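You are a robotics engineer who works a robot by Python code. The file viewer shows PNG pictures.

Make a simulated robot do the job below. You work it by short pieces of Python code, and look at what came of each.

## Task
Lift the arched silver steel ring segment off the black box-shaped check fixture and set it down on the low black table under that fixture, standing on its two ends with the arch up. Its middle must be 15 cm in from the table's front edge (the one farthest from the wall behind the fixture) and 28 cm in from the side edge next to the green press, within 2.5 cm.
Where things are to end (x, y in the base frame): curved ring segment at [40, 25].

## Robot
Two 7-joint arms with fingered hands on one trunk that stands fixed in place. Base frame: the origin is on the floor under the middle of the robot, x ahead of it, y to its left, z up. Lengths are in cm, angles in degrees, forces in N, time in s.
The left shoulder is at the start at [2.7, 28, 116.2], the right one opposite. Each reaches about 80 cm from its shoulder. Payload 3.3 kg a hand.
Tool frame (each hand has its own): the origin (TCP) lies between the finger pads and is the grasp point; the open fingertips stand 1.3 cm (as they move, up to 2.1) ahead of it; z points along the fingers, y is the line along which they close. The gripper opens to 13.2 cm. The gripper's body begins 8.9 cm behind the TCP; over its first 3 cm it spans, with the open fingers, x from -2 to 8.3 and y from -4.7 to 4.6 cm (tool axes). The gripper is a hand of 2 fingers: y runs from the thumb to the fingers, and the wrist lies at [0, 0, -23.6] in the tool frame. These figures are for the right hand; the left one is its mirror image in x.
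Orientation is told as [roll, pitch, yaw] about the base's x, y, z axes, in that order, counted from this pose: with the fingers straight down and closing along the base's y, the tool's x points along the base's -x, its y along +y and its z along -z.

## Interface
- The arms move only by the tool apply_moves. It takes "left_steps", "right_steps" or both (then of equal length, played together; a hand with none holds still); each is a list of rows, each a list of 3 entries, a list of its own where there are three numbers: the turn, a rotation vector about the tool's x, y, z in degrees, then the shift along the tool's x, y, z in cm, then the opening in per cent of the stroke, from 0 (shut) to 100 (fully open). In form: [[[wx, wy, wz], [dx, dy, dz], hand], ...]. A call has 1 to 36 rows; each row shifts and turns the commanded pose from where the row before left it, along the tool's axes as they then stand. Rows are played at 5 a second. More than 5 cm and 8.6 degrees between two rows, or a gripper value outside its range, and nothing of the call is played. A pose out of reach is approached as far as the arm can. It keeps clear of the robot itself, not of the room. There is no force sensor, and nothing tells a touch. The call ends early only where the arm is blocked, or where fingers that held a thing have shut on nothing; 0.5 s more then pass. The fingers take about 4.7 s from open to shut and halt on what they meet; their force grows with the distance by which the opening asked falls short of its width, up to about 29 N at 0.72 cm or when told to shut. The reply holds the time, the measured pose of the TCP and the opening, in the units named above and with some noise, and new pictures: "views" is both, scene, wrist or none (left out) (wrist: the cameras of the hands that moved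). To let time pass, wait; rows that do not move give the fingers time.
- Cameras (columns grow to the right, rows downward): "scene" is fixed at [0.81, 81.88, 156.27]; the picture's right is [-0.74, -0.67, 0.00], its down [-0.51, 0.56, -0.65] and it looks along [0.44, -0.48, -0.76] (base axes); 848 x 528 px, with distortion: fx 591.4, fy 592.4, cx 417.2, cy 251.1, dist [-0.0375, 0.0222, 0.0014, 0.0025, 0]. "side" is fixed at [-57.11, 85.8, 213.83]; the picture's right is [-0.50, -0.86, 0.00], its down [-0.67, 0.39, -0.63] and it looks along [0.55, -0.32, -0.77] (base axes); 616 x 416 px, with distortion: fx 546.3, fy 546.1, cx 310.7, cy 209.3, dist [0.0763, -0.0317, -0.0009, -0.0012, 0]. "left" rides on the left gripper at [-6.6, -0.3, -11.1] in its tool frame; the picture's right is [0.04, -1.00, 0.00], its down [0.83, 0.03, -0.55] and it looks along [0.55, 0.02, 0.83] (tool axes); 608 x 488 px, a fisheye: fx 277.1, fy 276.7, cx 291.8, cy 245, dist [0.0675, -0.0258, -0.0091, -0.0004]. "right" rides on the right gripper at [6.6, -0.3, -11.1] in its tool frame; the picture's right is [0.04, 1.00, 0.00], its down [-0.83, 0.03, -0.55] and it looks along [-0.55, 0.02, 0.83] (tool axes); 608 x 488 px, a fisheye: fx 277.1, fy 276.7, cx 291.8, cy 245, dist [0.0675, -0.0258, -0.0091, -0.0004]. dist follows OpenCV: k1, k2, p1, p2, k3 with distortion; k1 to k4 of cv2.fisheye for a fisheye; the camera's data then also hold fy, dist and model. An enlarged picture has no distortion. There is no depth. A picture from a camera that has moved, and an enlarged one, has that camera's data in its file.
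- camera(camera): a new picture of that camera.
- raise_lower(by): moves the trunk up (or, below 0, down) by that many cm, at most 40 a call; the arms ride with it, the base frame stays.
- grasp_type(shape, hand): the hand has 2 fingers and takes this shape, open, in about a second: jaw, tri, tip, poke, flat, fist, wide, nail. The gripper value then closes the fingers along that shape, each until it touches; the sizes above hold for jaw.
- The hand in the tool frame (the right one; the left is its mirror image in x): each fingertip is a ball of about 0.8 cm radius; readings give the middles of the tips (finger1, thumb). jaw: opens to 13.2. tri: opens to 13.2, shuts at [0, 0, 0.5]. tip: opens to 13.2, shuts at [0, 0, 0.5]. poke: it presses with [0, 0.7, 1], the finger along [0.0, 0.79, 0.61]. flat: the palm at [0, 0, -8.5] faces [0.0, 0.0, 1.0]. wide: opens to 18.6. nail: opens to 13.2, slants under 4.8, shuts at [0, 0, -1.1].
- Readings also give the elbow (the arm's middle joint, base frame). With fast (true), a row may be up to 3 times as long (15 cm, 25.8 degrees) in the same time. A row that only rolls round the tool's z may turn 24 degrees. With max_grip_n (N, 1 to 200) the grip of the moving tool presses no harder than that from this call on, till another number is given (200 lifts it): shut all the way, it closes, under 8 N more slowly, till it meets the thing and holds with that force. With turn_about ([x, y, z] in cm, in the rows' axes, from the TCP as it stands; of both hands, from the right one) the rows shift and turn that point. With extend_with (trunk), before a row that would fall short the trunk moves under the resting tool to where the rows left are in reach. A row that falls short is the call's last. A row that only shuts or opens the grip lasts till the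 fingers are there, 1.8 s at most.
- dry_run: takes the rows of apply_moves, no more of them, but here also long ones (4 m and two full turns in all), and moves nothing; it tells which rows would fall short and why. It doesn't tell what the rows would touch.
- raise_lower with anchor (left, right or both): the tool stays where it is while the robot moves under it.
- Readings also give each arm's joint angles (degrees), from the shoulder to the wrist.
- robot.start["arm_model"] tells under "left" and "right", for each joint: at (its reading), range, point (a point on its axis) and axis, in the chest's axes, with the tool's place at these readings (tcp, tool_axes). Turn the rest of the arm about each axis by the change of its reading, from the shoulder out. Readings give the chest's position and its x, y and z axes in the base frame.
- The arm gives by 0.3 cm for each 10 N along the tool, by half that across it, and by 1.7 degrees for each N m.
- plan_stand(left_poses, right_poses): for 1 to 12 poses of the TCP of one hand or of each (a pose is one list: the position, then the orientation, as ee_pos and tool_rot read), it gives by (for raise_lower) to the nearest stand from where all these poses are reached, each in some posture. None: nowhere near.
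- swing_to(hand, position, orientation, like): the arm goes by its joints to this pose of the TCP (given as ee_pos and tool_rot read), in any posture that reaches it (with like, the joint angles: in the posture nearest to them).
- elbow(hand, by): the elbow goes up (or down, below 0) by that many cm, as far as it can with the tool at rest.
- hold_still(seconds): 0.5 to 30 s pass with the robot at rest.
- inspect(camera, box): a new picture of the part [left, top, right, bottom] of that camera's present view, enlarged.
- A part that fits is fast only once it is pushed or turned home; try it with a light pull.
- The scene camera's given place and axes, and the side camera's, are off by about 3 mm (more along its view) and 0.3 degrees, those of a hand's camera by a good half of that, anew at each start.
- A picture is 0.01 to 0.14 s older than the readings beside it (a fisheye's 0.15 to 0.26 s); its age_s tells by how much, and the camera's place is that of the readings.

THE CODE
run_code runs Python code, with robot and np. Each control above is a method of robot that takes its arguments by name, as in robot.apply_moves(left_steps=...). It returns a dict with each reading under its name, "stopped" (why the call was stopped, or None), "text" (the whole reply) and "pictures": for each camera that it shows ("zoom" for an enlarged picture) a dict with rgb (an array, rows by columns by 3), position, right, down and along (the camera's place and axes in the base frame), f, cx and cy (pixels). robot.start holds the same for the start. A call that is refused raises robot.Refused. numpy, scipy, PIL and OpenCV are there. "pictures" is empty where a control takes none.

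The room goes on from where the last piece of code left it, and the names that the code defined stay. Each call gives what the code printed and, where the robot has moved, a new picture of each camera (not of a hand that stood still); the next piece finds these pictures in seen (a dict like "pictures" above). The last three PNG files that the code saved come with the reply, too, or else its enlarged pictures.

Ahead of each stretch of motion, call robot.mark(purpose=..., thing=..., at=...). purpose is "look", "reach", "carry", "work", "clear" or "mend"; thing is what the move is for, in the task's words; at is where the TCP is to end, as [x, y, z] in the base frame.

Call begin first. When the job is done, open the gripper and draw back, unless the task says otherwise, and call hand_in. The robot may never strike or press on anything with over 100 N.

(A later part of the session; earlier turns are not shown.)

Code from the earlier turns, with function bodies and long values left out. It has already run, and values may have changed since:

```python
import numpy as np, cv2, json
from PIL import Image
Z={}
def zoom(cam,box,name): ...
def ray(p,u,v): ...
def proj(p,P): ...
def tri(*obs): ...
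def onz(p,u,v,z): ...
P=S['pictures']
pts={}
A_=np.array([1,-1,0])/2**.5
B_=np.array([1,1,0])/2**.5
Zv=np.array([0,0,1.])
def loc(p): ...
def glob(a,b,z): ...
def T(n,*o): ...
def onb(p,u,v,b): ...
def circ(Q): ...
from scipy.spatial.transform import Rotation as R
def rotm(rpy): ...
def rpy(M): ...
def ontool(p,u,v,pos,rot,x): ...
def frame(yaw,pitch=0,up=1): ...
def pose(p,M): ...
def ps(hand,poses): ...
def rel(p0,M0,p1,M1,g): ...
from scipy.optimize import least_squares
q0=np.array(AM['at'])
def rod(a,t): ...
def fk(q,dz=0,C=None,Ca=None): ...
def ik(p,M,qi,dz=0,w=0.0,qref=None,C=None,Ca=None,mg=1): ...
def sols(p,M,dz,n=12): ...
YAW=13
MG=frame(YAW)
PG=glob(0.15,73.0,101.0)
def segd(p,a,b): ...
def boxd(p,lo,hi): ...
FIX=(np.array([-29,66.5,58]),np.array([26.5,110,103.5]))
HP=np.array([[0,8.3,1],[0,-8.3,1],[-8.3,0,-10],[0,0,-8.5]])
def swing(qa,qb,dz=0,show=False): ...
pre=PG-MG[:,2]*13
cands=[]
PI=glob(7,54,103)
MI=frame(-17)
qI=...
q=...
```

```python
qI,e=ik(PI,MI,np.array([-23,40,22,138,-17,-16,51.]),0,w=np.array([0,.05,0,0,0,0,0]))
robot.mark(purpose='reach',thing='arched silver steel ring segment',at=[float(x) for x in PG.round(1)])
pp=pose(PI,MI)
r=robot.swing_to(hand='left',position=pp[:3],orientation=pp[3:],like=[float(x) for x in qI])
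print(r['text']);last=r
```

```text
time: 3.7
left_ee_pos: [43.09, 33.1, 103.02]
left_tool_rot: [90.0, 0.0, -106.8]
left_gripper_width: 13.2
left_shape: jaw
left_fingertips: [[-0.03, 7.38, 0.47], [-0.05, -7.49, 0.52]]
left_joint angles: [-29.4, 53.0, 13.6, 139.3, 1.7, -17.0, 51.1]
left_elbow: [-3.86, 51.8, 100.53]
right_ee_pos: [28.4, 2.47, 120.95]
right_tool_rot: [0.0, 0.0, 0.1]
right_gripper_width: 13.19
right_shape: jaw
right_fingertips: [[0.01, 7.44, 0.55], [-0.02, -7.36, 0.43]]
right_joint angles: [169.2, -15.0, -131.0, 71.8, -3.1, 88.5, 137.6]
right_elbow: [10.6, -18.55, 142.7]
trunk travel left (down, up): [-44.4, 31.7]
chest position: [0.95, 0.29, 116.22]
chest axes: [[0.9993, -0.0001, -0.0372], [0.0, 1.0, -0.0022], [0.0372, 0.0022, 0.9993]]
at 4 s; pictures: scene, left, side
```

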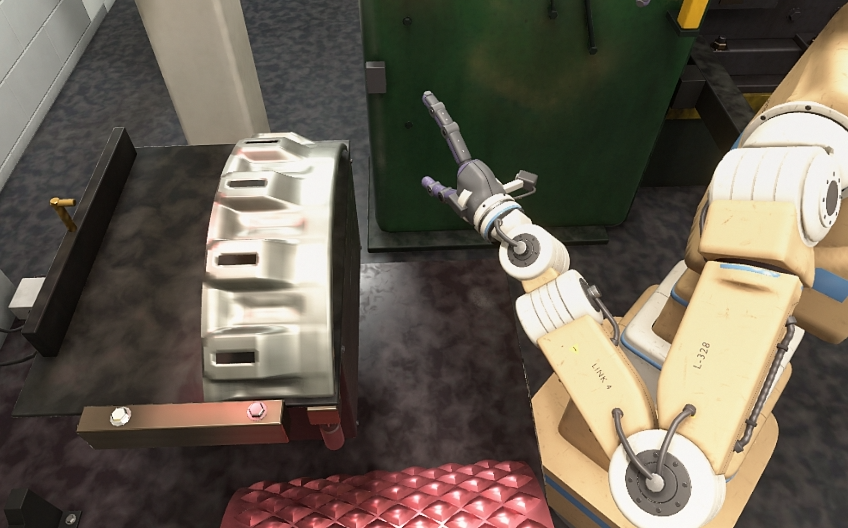

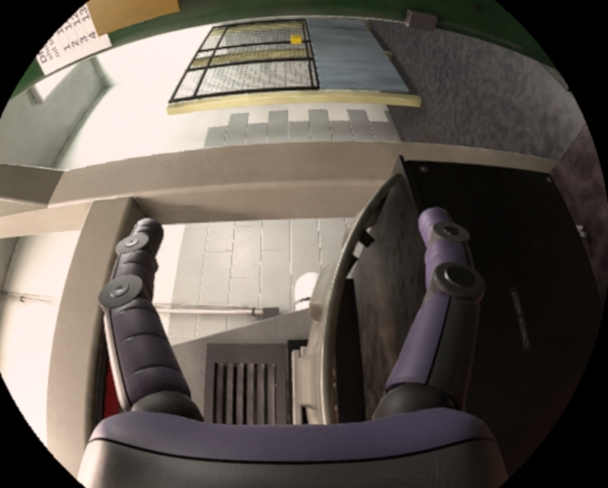

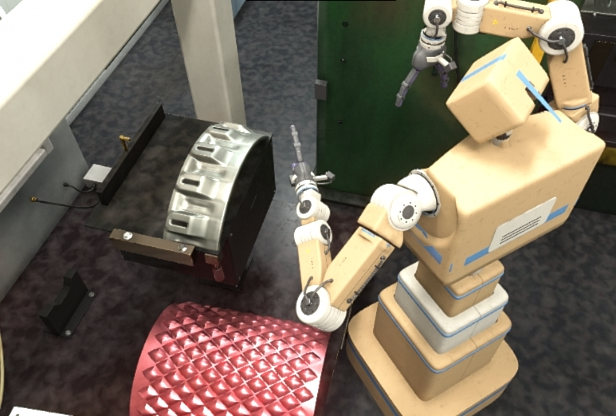

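```python
np.set_printoptions(precision=2)
def zrot(cam,box,name):
    p=zoom(cam,box,name)
    return p
zoom('left',[275,310,385,430],'l1')
zoom('left',[310,150,440,300],'l2')
print(proj(Z['l1'],[glob(0,67.25,100),glob(0,67.25,99),glob(0.9,78.4,102.5),glob(0,66.8,88.8)]))
print(proj(Z['l2'],[pts['plate far front'],pts['seg far front'],pts['screw far top']]))
```

```text
l1 {'position': array([ 30.61,  30.15, 102.65]), 'right': array([ 0.01,  0.04, -1.  ]), 'down': array([-0.29,  0.96,  0.03]), 'along': array([0.96, 0.29, 0.02]), 'f': 1088.0, 'cx': 123.4, 'cy': -259.7, 'age_s': 0.223, 'rgb': (608, 608, 3)}
l2 {'position': array([ 30.61,  30.15, 102.65]), 'right': array([ 0.01,  0.04, -1.  ]), 'down': array([-0.29,  0.96,  0.03]), 'along': array([0.96, 0.29, 0.02]), 'f': 1003.1, 'cx': -31.9, 'cy': 388.6, 'age_s': 0.223, 'rgb': (608, 608, 3)}
[[306.14 341.75]
 [357.79 340.76]
 [173.66 302.76]
 [905.54 330.64]]
[[399.69  27.06]
 [410.75 109.05]
 [506.46  74.13]]
at 4 s; pictures: l1.png, l2.png
```

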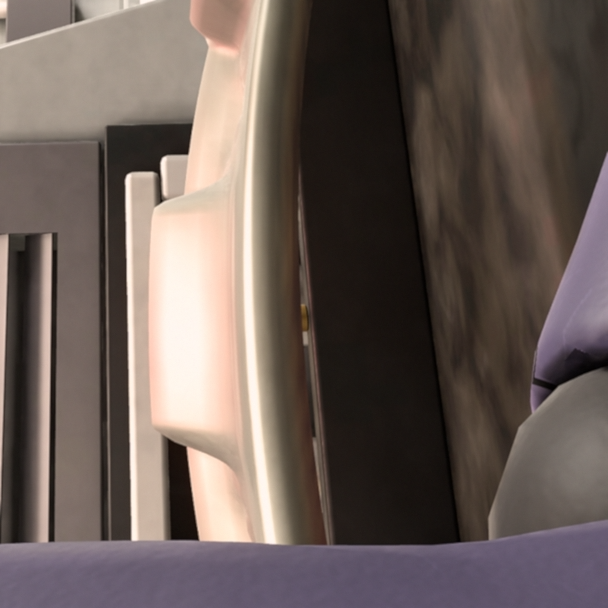

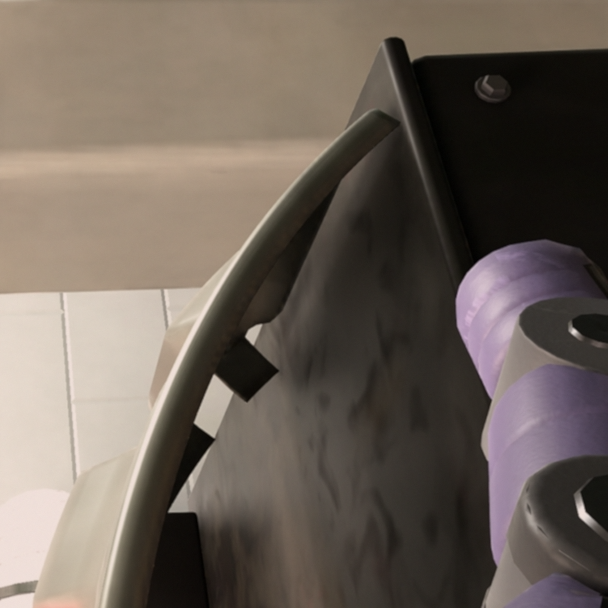

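```python
from PIL import ImageDraw
def state(r): return np.array(r['left_ee_pos']),rotm(r['left_tool_rot'])
def tips(r):
    p,M=state(r);return [p+M@np.array(t) for t in r['left_fingertips']]
def zoomq(cam,box,name):
    p=robot.inspect(camera=cam,box=[int(x) for x in box])['pictures']['zoom'];Z[name]=p;Image.fromarray(p['rgb']).save(name+'.png');return p
def overlay(name,Ps,rad=0.8):
    p=Z[name];im=Image.fromarray(p['rgb']);d=ImageDraw.Draw(im)
    for Pt in Ps:
        u,v=proj(p,Pt)[0];rr=max(1.5,rad*p['f']/((Pt-p['position'])@p['along']))
        d.ellipse([u-rr,v-rr,u+rr,v+rr],outline=(0,255,0))
    im.save(name+'.png')
zoomq('scene',[390,80,500,210],'k1');overlay('k1',tips(last))
zoomq('side',[265,110,335,180],'k2');overlay('k2',tips(last))
zoomq('left',[110,190,480,300],'k3');overlay('k3',tips(last))
for b in (76,78.4,80.7,83):
    print(b,[onb(Z['l2'],u,v,b) for u,v in [(279,371),(247,403),(245,335),(214,438),(285,308),(338,185)]])
```

```text
76 [array([18.44, 76.  , 91.96]), array([17.14, 76.  , 93.34]), array([20.05, 76.  , 92.98]), array([15.77, 76.  , 94.72]), array([21.2 , 76.  , 91.28]), array([27.1 , 76.  , 88.13])]
78.4 [array([19.75, 78.4 , 91.18]), array([18.36, 78.4 , 92.66]), array([21.48, 78.4 , 92.28]), array([16.89, 78.4 , 94.15]), array([22.71, 78.4 , 90.45]), array([29.04, 78.4 , 87.07])]
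80.7 [array([21.01, 80.7 , 90.44]), array([19.53, 80.7 , 92.01]), array([22.85, 80.7 , 91.61]), array([17.97, 80.7 , 93.6 ]), array([24.17, 80.7 , 89.66]), array([30.91, 80.7 , 86.06])]
83 [array([22.27, 83.  , 89.69]), array([20.7 , 83.  , 91.36]), array([24.23, 83.  , 90.93]), array([19.04, 83.  , 93.04]), array([25.62, 83.  , 88.87]), array([32.77, 83.  , 85.05])]
at 4 s; pictures: k1.png, k2.png, k3.png
```

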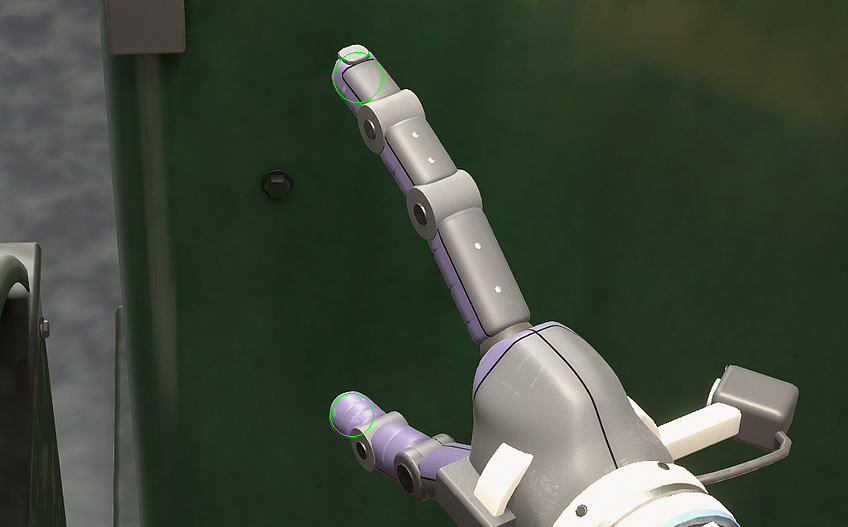

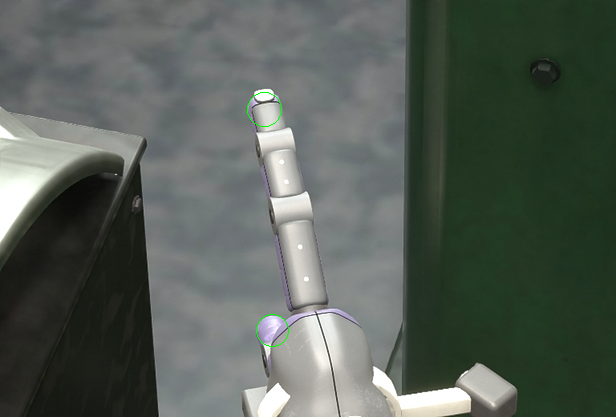

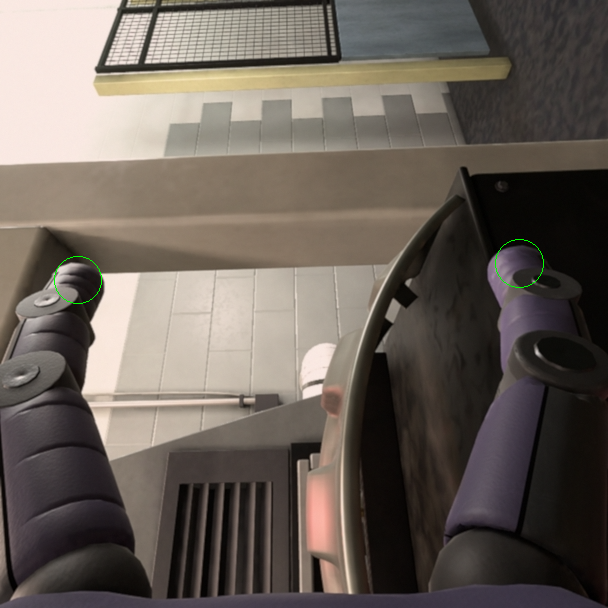

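```python
from scipy.interpolate import PchipInterpolator
cmd=[PI.copy(),MI.copy(),100.]
def path(way,n,start=None,ease=True):
    p0,M0,g0=start or cmd
    W=[(p0,M0,g0)]+way
    V=np.array([np.r_[p@A_,p@B_,p[2],R.from_matrix(M0.T@M).as_rotvec(degrees=True),g] for p,M,g in W])
    d=np.linalg.norm(np.diff(V[:,:6]*[1,1,1,.25,.25,.25],axis=0),axis=1)+1e-3
    s=np.r_[0,np.cumsum(d)];s/=s[-1];f=PchipInterpolator(s,V)
    t=np.arange(1,n+1)/n
    if ease: t=0.25*t+0.75*(1-np.cos(np.pi*t))/2
    rows=[];pp,MM=p0,M0;poses=[]
    for v in f(t):
        p=glob(*v[:3]);M=M0@R.from_rotvec(v[3:6],degrees=True).as_matrix()
        rows.append(rel(pp,MM,p,M,np.clip(v[6],0,100)));pp,MM=p,M;poses.append((p,M))
    return rows,[pp,MM,float(V[-1,6])],poses
def show(r):
    print('t',r['time'],'stopped',r['stopped'],'loc',loc(r['left_ee_pos']),'rot',r['left_tool_rot'],'w',r['left_gripper_width'],r['left_fingertips'],'q',r['left_joint angles'],'elbow',r['left_elbow'],'chest',r['chest position'])
def go(way,n,**kw):
    global cmd,last
    rows,end,_=path(way,n)
    d=robot.dry_run(left_steps=rows)['text']
    if 'fall short' in d: print('NOT RUN:',d);return
    r=robot.apply_moves(left_steps=rows,**kw);cmd=end;last=r;show(r)
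    extra=[l for l in r['text'].split('\n') if not l.startswith(('left_','right_','time','chest','trunk travel'))]
    if extra: print(extra)
go([(glob(0.8,63.5,101.3),frame(6),55),(glob(0.15,72.5,101.2),MG,40)],16)
zoomq('scene',[230,150,430,290],'g1')
zoomq('left',[190,190,400,430],'g2')
zoomq('side',[190,125,290,205],'g3')
```

```text
t 7.2 stopped None loc [  0.42  72.51 101.15] rot [90.0, 0.1, -77.3] w 5.23 [[0.04, 3.41, 0.48], [-0.02, -3.55, 0.52]] q [-7.9, 44.7, 8.7, 116.7, 8.3, -28.4, 41.7] elbow [1.92, 48.92, 95.86] chest [1.0, 0.31, 116.21]
["left joints allow a turn about the tool's z of: [230.0, -160.0]"]
at 7 s; pictures: scene, left, side, g1.png, g2.png, g3.png
```

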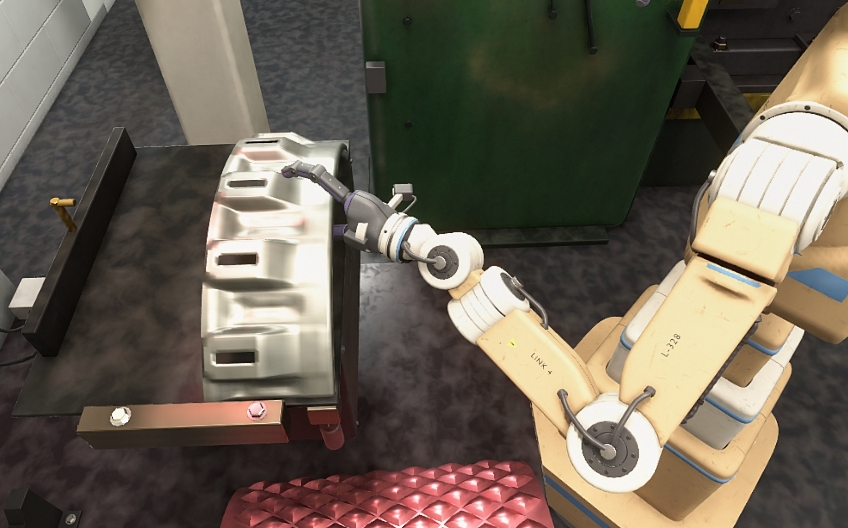

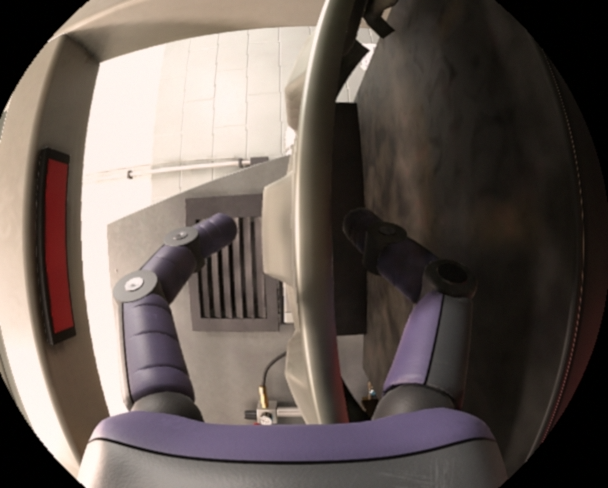

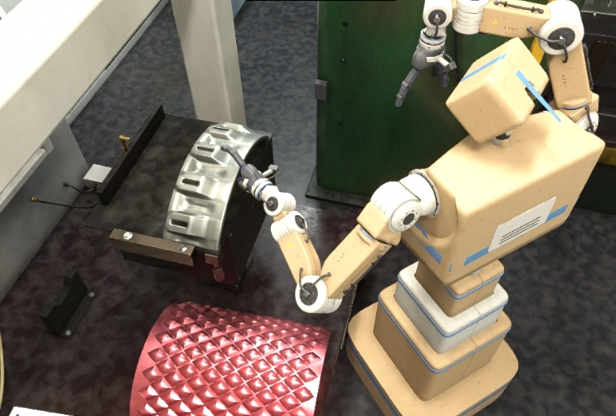

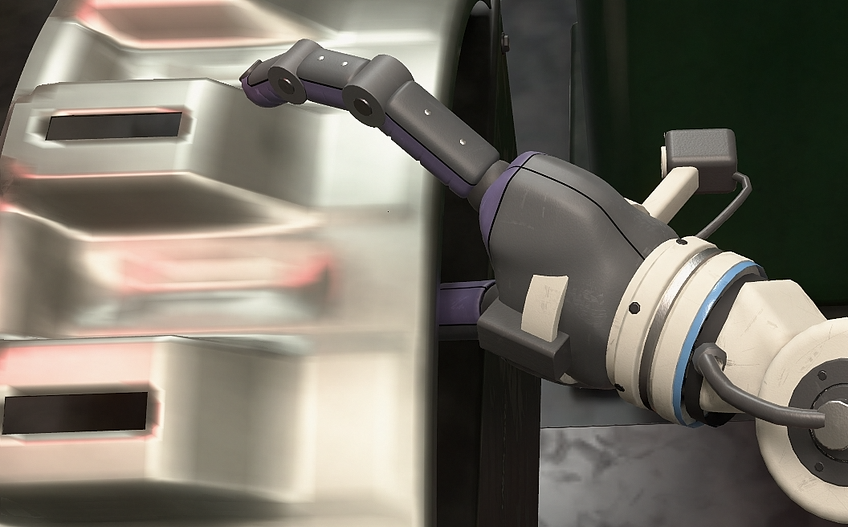

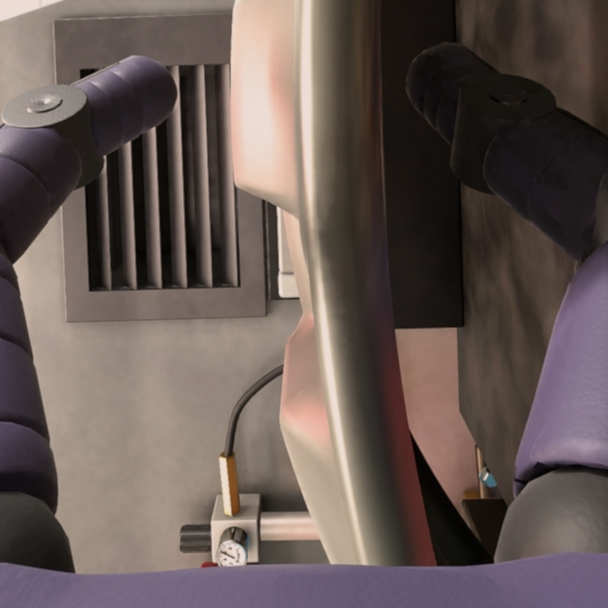

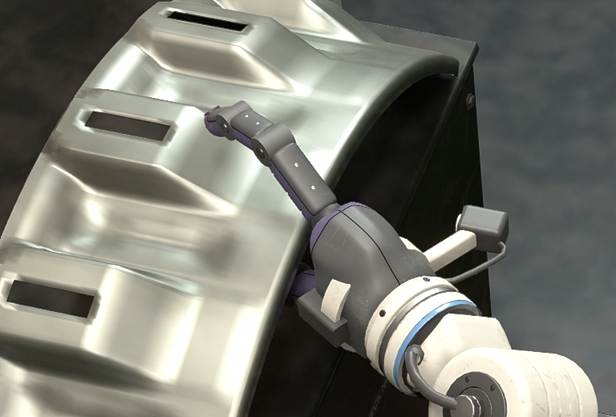

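```python
PG=glob(0.1,73.7,101.5)
rows,end,_=path([(PG,MG,25)],4)
rows+=[[[0,0,0],[0,0,0],0],[[0,0,0],[0,0,0],0]]
r=robot.apply_moves(left_steps=rows);cmd=[PG,MG,0.];last=r;show(r)
zoomq('scene',[170,120,430,420],'g1')
zoomq('left',[190,190,400,430],'g2')
zoomq('side',[150,110,300,270],'g3')
```

```text
t 10.0 stopped None loc [  0.11  73.6  101.54] rot [90.1, 0.3, -77.4] w 1.97 [[0.0, 1.18, 0.48], [-0.02, -2.23, 0.49]] q [-6.4, 45.9, 9.0, 114.3, 6.8, -27.2, 43.3] elbow [2.79, 48.93, 96.25] chest [0.99, 0.28, 116.21]
at 10 s; pictures: scene, left, side, g1.png, g2.png, g3.png
```

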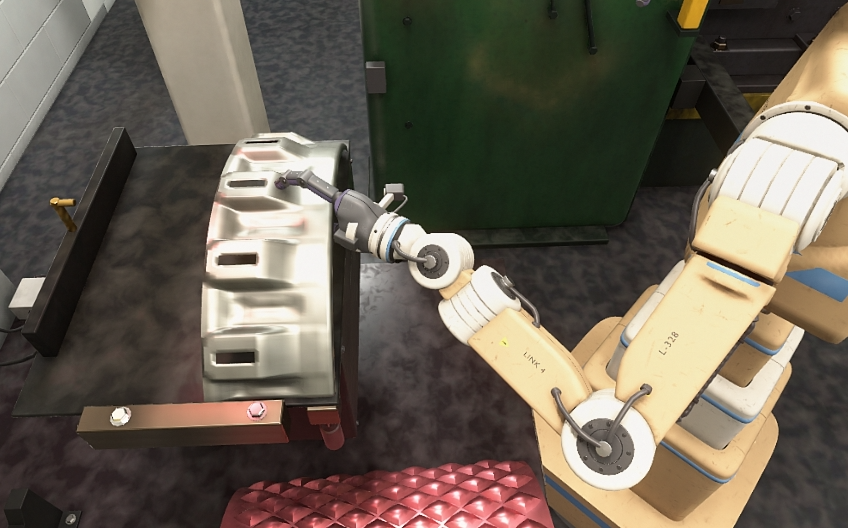

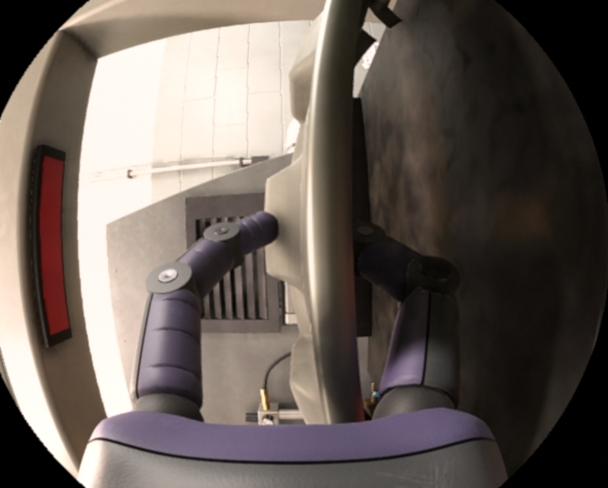

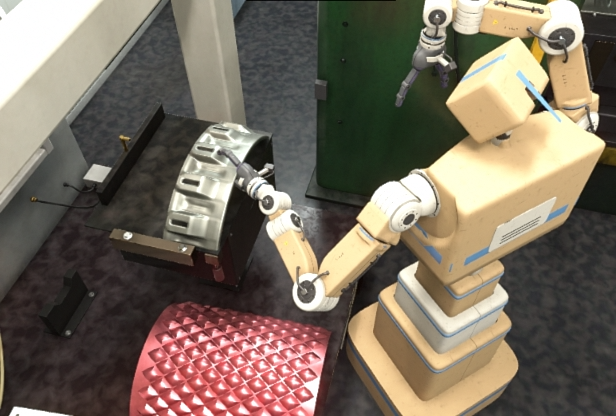

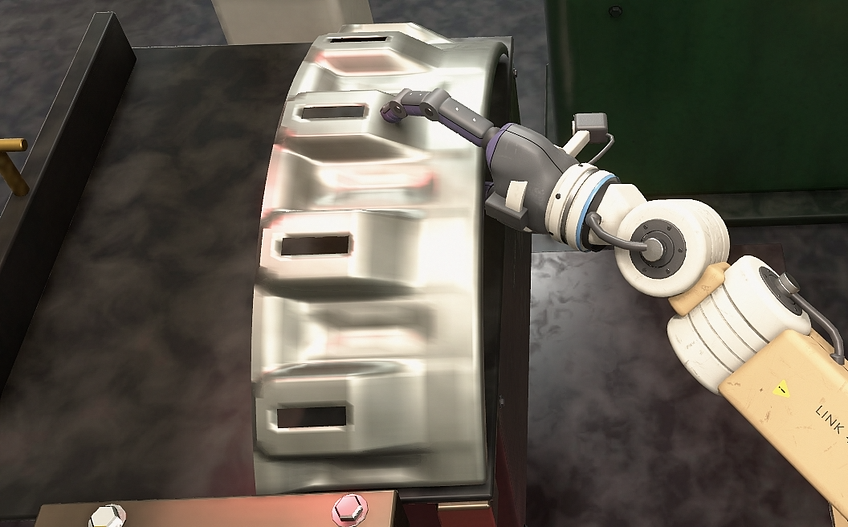

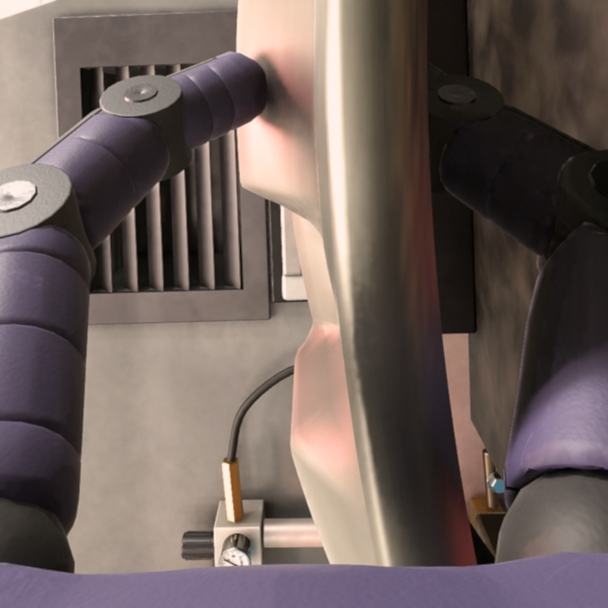

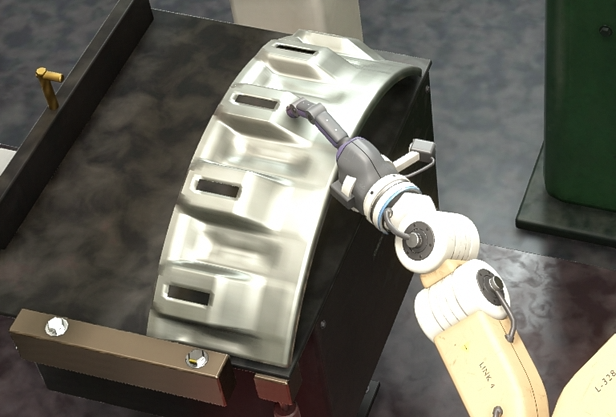

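```python
grasp_state=state(last)
robot.mark(purpose='carry',thing='arched silver steel ring segment',at=[39.8,24.6,51.7])
go([(glob(0.3,73.7,104),MG,0),(glob(1.0,73.3,106.8),MG,0)],9)
zoomq('scene',[170,90,430,420],'g1')
zoomq('left',[190,190,400,430],'g2')
zoomq('side',[150,100,300,270],'g3')
```

```text
t 12.3 stopped None loc [  1.05  73.21 106.54] rot [89.9, -0.1, -76.8] w 1.85 [[-0.01, 0.91, 0.45], [-0.02, -2.23, 0.49]] q [-1.6, 50.5, 11.0, 120.1, 0.3, -37.9, 50.0] elbow [4.23, 50.54, 97.92] chest [1.04, 0.46, 116.12]
["left joints allow a turn about the tool's z of: [240.0, -170.0]"]
at 12 s; pictures: scene, left, side, g1.png, g2.png, g3.png
```

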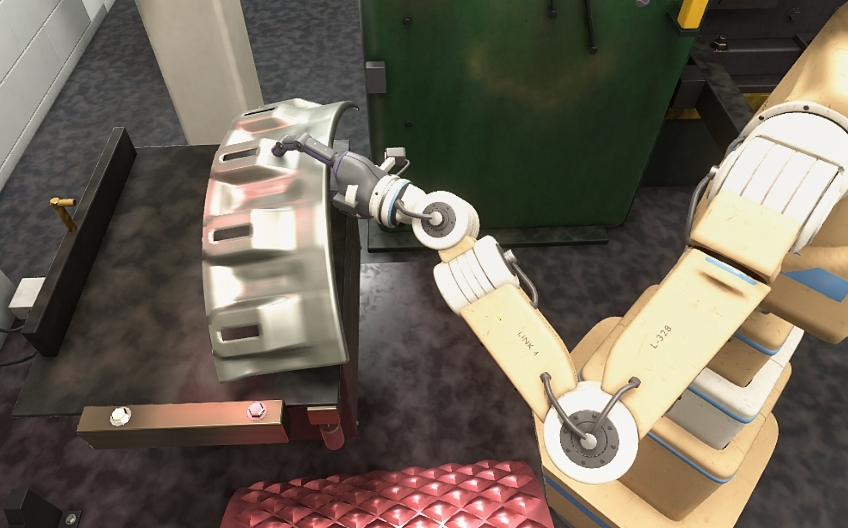

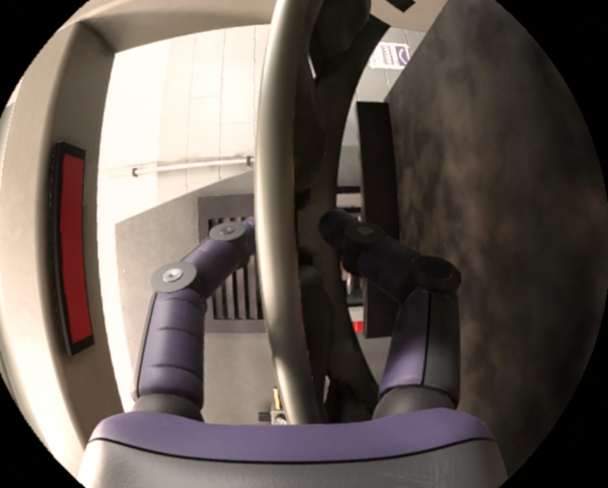

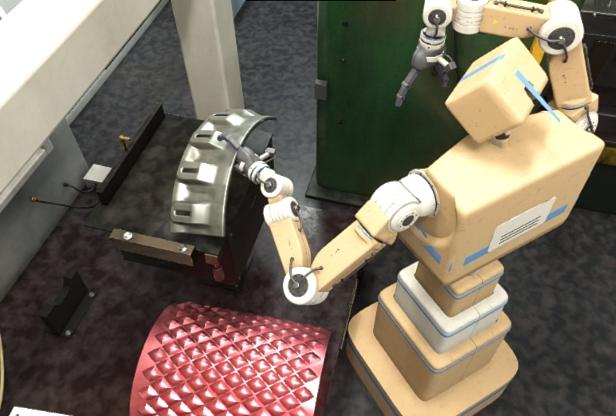

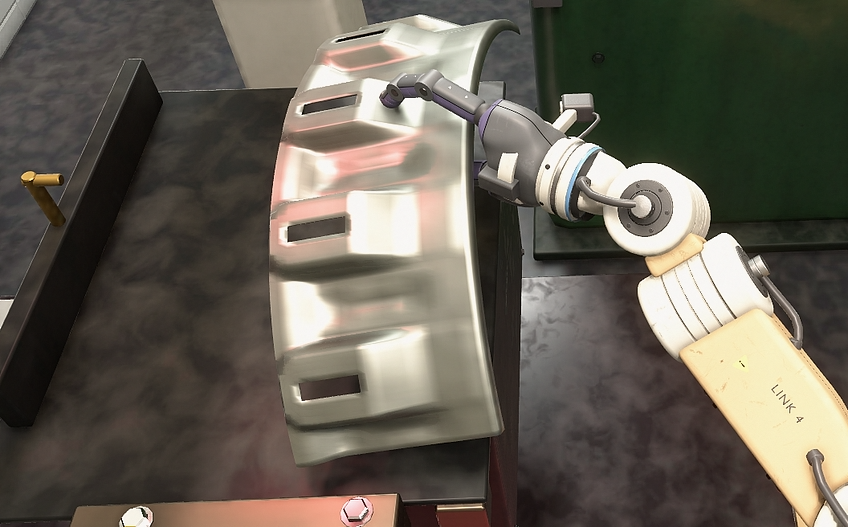

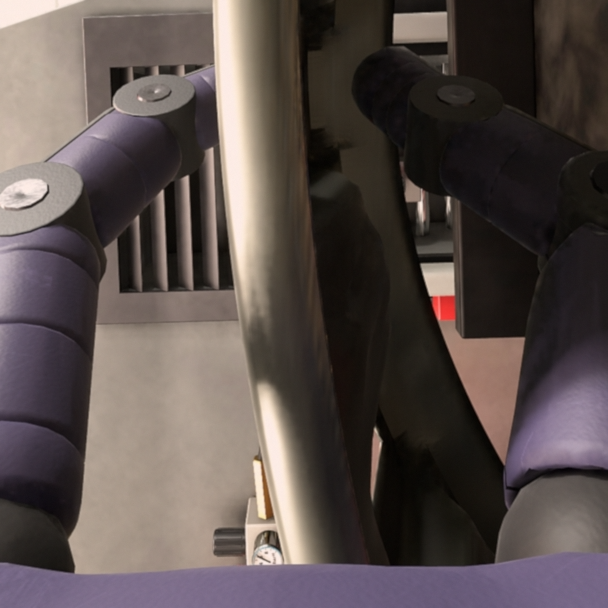

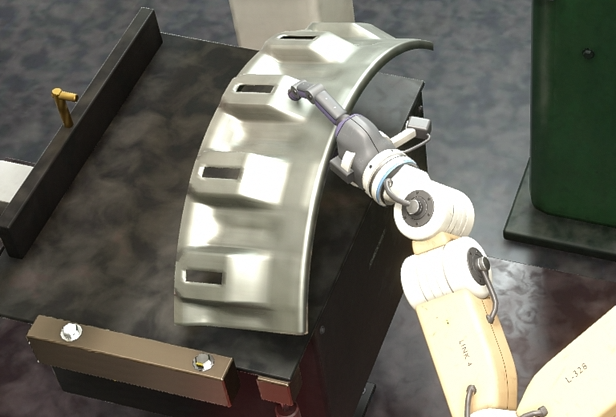

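```python
O0=glob(0.0,75.1,88.85)
MOD={k:pts[n]-O0 for k,n in dict(s1='slot1',s2='slot2',s3='slot3',s4='slot4',nf='seg near front',ff='seg far front').items()}
LB=np.c_[A_,B_,Zv]
CORN={'nf':glob(-23.2,-7.85,0),'ff':glob(23.2,-7.85,0),'nb':glob(-23.2,7.85,0),'fb':glob(23.2,7.85,0),'topback':glob(0,7.9,13.7),'mid':glob(0,0,7)}
def fitpose(obs,x0=None):
    def f(x):
        Rm=R.from_rotvec(x[3:]).as_matrix()
        return np.concatenate([proj(Z[c],Rm@MOD[k]+x[:3])[0]-uv for c,d in obs.items() for k,uv in d.items()])
    s=least_squares(f,np.r_[np.array(last['left_ee_pos'])-[0,0,12],0,0,0])
    Rm=R.from_rotvec(s.x[3:]).as_matrix();t=s.x[:3]
    print('rms',np.sqrt(np.mean(s.fun**2)).round(2),'origin',loc(t),'rot abz',R.from_matrix(LB.T@Rm@LB).as_euler('xyz',degrees=True))
    print({k:loc(Rm@v+t).tolist() for k,v in CORN.items()})
    return t,Rm
Ot,OR=fitpose({'g1':dict(s1=(330,387),s2=(316,229),s3=(328,104),s4=(360,35),nf=(502,432),ff=(518,34)),'g3':dict(s1=(204,276),s2=(222,173),s3=(256,88),s4=(300,36),nf=(305,334),ff=(432,49))})
print('nb',loc(tri((Z['g1'],297,465),(Z['g3'],175,321))[0]))
print('tips in object',[loc(OR.T@(t-Ot)) for t in tips(last)])
```

```text
rms 0.81 origin [ 1.34 72.51 94.09] rot abz [-11.82  -2.23  -0.49]
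{'nf': [-21.97, 65.02, 94.8], 'ff': [24.39, 64.63, 96.61], 'nb': [-21.72, 80.39, 91.58], 'fb': [24.65, 80.0, 93.39], 'topback': [0.97, 83.05, 105.88], 'mid': [1.08, 73.95, 100.94]}
nb [-23.82  79.9   94.62]
tips in object [array([ 0.47, -1.68, 13.29]), array([ 0.37, -1.01, 10.22])]
at 12 s; pictures: none, as the robot has not moved
```

```python
MP=frame(10)
way=[(glob(8,63,107),MG,0),(glob(13.5,54.5,106),MG,0),(glob(13.5,51.5,98),frame(12),0),(glob(12.5,49.5,85),MP,0)]
rows,end,poses=path(way,30)
print(robot.dry_run(left_steps=rows)['text'])
for p,M in poses[::2]: print(loc(p),end=' ')
for yaw in (13,10,7):
    print(yaw,robot.dry_run(left_steps=rows+[rel(end[0],end[1],glob(11.5,45.3,76),frame(yaw),0)])['text'])
    print(ps('left',[pose(glob(11.6,45.4,51.7),frame(yaw)),pose(glob(11.6,47.5,53.5),frame(yaw))]))
```

```text
every row is in reach
left fingertips at the last pose, as now bent (base frame): [[44.2, 26.2, 85.9], [44.2, 26.2, 82.8]]
[  1.26  72.92 106.82] [  2.1   71.72 106.88] [  3.32  69.94 106.94] [  4.89  67.64 106.98] [  6.75  64.88 107.  ] [  8.91  61.7  106.98] [ 11.75  57.9  106.68] [ 13.48  54.73 106.08] [ 13.5   52.9  103.39] [13.5  51.67 98.75] [13.43 50.86 95.1 ] [13.22 50.23 91.85] [12.96 49.82 89.1 ] [12.73 49.61 86.94] [12.56 49.52 85.47] 13 every row is in reach
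left fingertips at the last pose, as now bent (base frame): [[40.5, 24.0, 76.9], [40.5, 24.0, 73.8]]
None
10 every row is in reach
left fingertips at the last pose, as now bent (base frame): [[40.5, 24.0, 76.9], [40.5, 24.0, 73.8]]
-30.0
7 every row is in reach
left fingertips at the last pose, as now bent (base frame): [[40.5, 23.9, 76.9], [40.5, 23.9, 73.8]]
-30.0
at 12 s; pictures: scene, side
```

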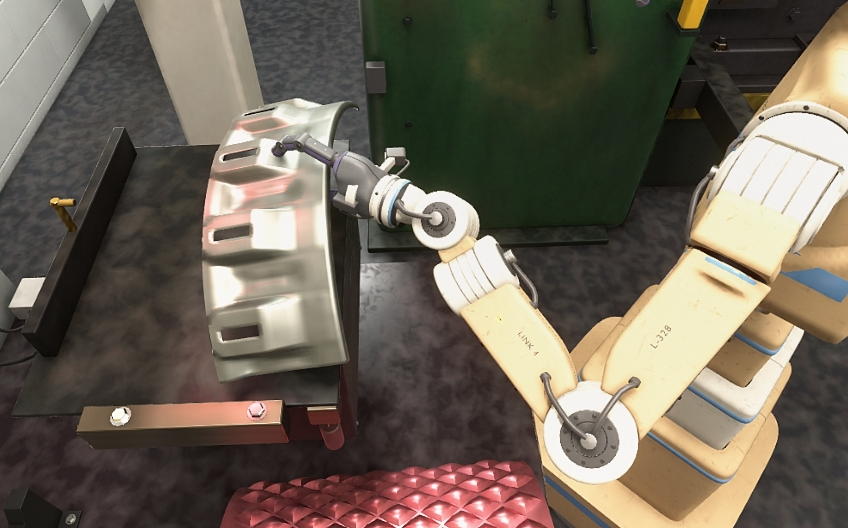

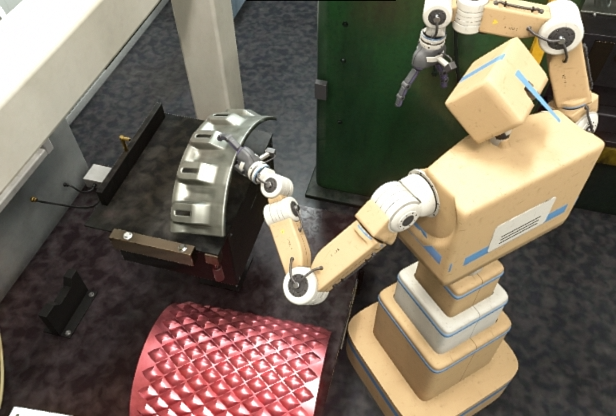

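```python
go(way,30)
def zobj(sfx=''):
    p=np.array(last['left_ee_pos'])
    c=[p+glob(a,b,z) for a in (-27,27) for b in (-11,12) for z in (-16,3)]
    for cam,nm,W,H in (('scene','g1',848,528),('side','g3',616,416)):
        uv=proj(P[cam],c);lo=np.maximum(uv.min(0),0);hi=np.minimum(uv.max(0),[W,H])
        zoomq(cam,[*lo,*hi],nm)
zobj()
```

```text
t 19.1 stopped None loc [12.61 49.43 85.02] rot [89.8, -0.1, -80.0] w 1.85 [[0.01, 0.95, 0.48], [0.06, -2.05, 0.4]] q [-13.7, 10.8, -33.5, 109.7, 45.1, -0.6, -0.4] elbow [-3.12, 31.86, 87.78] chest [0.96, 0.15, 116.15]
["left joints allow a turn about the tool's z of: [180.0, -180.0]"]
at 19 s; pictures: scene, left, side, g1.png, g3.png
```

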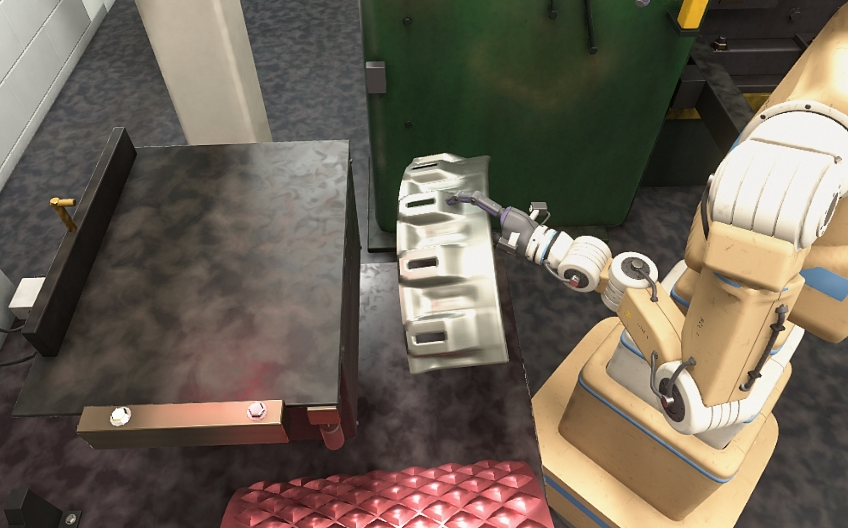

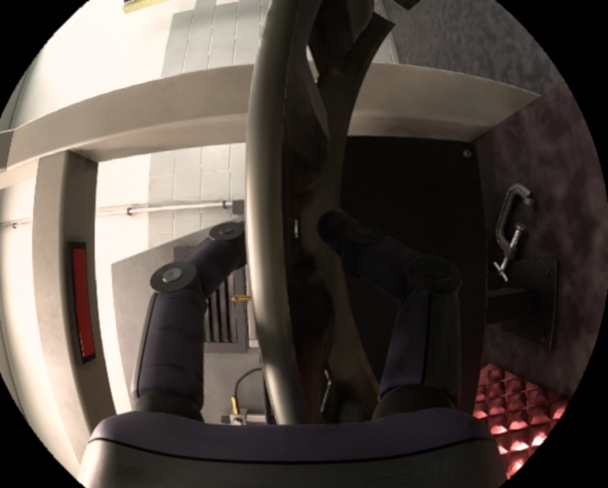

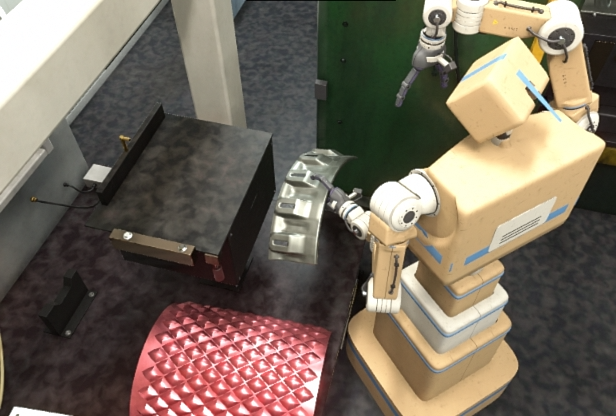

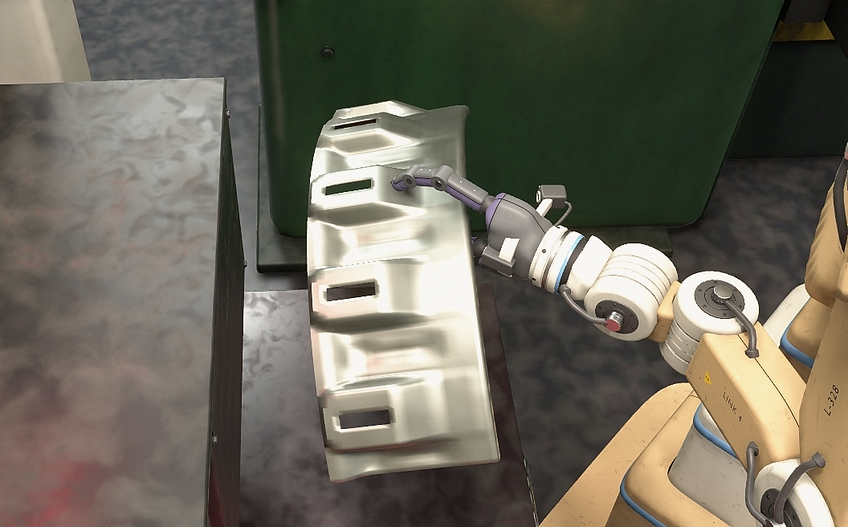

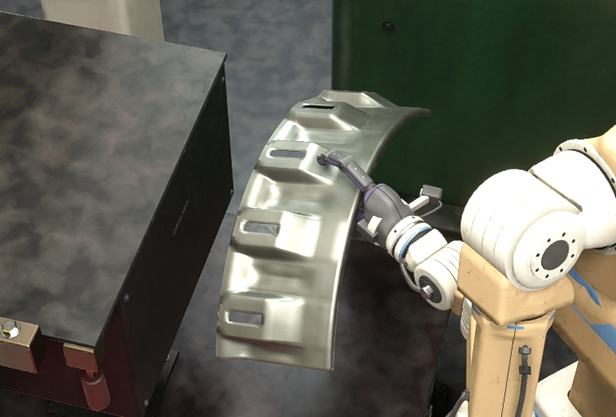

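```python
Ot,OR=fitpose({'g1':dict(s1=(364,419),s2=(351,291),s3=(348,186),s4=(353,123),nf=(499,460)),'g3':dict(s1=(245,318),s2=(261,228),s3=(288,154),s4=(319,106),nf=(333,370),ff=(431,112))})
print('nb',loc(tri((Z['g1'],331,482),(Z['g3'],216,356))[0]))
print('tips in object',[loc(OR.T@(t-Ot)) for t in tips(last)])
```

```text
rms 0.85 origin [12.72 48.16 72.67] rot abz [-14.31  -1.89  -3.51]
{'nf': [-10.95, 41.99, 73.84], 'ff': [35.34, 39.15, 75.38], 'nb': [-9.89, 57.17, 69.96], 'fb': [36.4, 54.33, 71.5], 'topback': [13.03, 59.2, 83.99], 'mid': [12.61, 49.9, 79.45]}
nb [-11.6   57.47  72.2 ]
tips in object [array([ 0.49, -1.65, 13.29]), array([ 0.3 , -0.97, 10.38])]
at 19 s; pictures: none, as the robot has not moved
```

```python
r=robot.raise_lower(by=-25);last=r;print(r['text'])
cmd=[cmd[0]+[0,0,-25],cmd[1],0.]
print(loc(r['left_ee_pos']),loc(cmd[0]))
zobj()
```

```text
time: 22.7
left_ee_pos: [43.81, 26.09, 59.99]
left_tool_rot: [89.8, -0.1, -80.0]
left_gripper_width: 1.85
left_shape: jaw
left_fingertips: [[0.0, 1.02, 0.51], [0.03, -2.06, 0.28]]
left_joint angles: [-15.5, 3.6, -23.7, 115.6, 32.7, 4.3, -6.0]
left_elbow: [-4.63, 28.78, 63.48]
right_ee_pos: [30.88, 2.47, 93.03]
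right_tool_rot: [-0.1, 6.6, -0.1]
right_gripper_width: 13.19
right_shape: jaw
right_fingertips: [[0.01, 7.44, 0.55], [-0.02, -7.36, 0.43]]
right_joint angles: [169.8, -14.9, -137.3, 69.6, 36.9, 89.2, 171.7]
right_elbow: [17.73, -18.85, 115.76]
trunk travel left (down, up): [-19.4, 56.7]
chest position: [4.43, 0.12, 91.26]
chest axes: [[0.9804, -0.0003, -0.1972], [0.0, 1.0, -0.0013], [0.1972, 0.0013, 0.9804]]
the right hand was carried 2.7 cm aside
[12.53 49.43 59.99] [12.5 49.5 60. ]
at 23 s; pictures: scene, right, left, side, g1.png, g3.png
```

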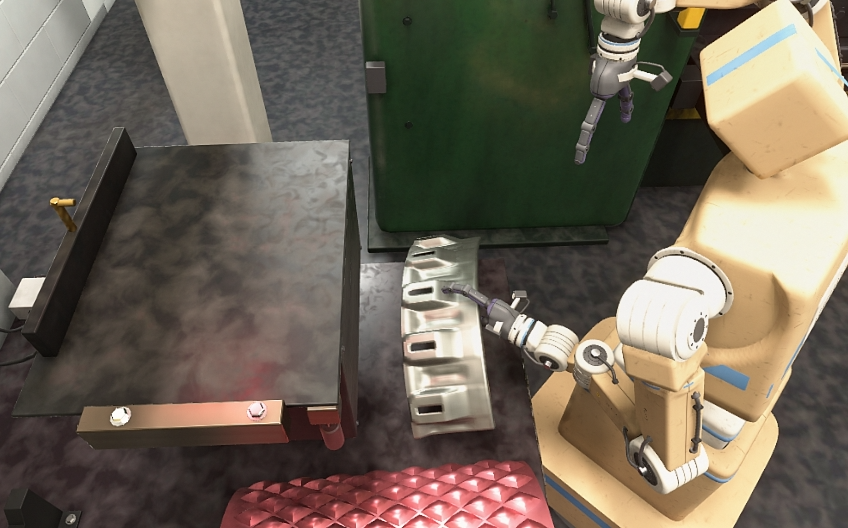

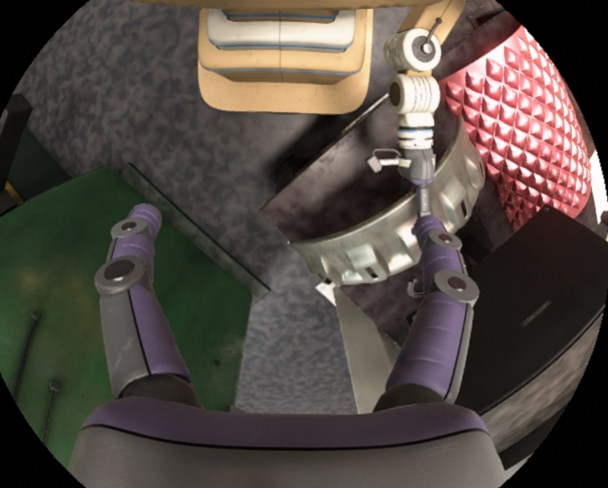

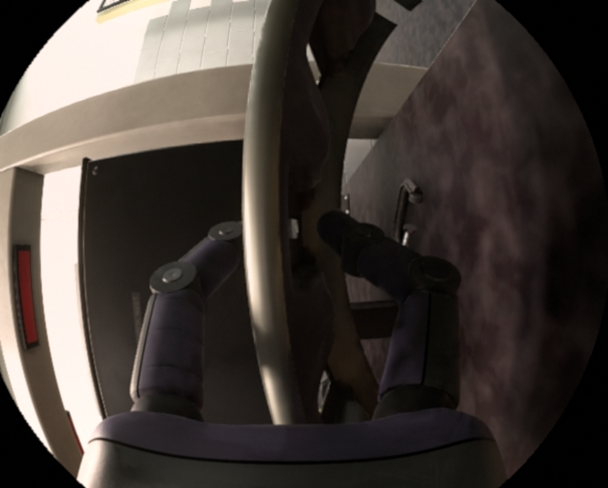

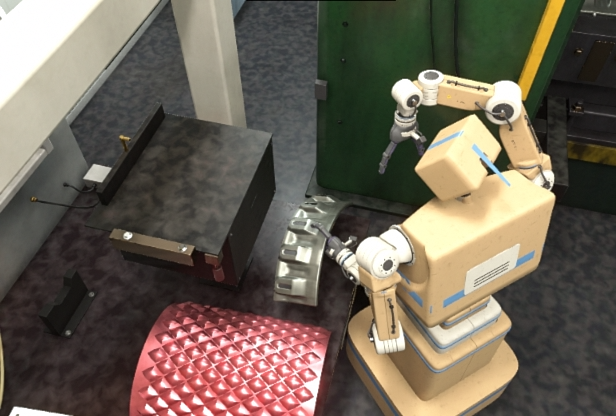

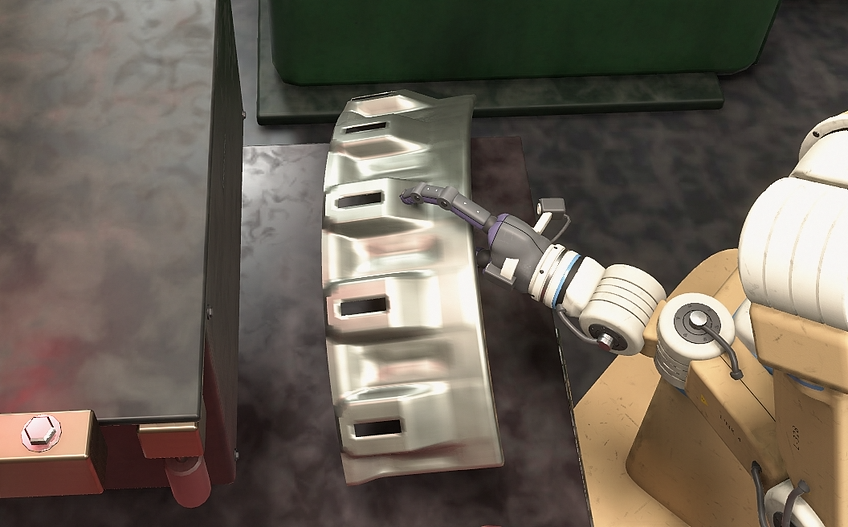

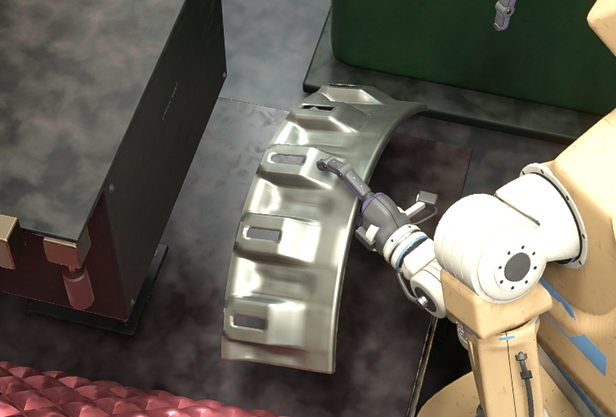

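```python
Ot,OR=fitpose({'g1':dict(s1=(378,428),s2=(363,306),s3=(360,199),s4=(364,127),nf=(503,465)),'g3':dict(s1=(249,322),s2=(263,234),s3=(288,159),s4=(319,107),nf=(334,374),ff=(427,109))})
print('tips in object',[loc(OR.T@(t-Ot)) for t in tips(last)])
zoomq('right',[245,180,345,280],'m1')
zoomq('right',[430,65,530,215],'m2')
zoomq('left',[380,0,490,140],'m3')
```

```text
rms 0.99 origin [12.38 48.03 47.79] rot abz [-14.09  -1.34  -3.04]
{'nf': [-11.23, 41.65, 49.16], 'ff': [35.09, 39.2, 50.24], 'nb': [-10.33, 56.86, 45.33], 'fb': [35.99, 54.4, 46.42], 'topback': [12.7, 59.02, 59.15], 'mid': [12.31, 49.74, 54.58]}
tips in object [array([ 0.66, -1.43, 13.26]), array([ 0.44, -0.86, 10.23])]
at 23 s; pictures: m1.png, m2.png, m3.png
```

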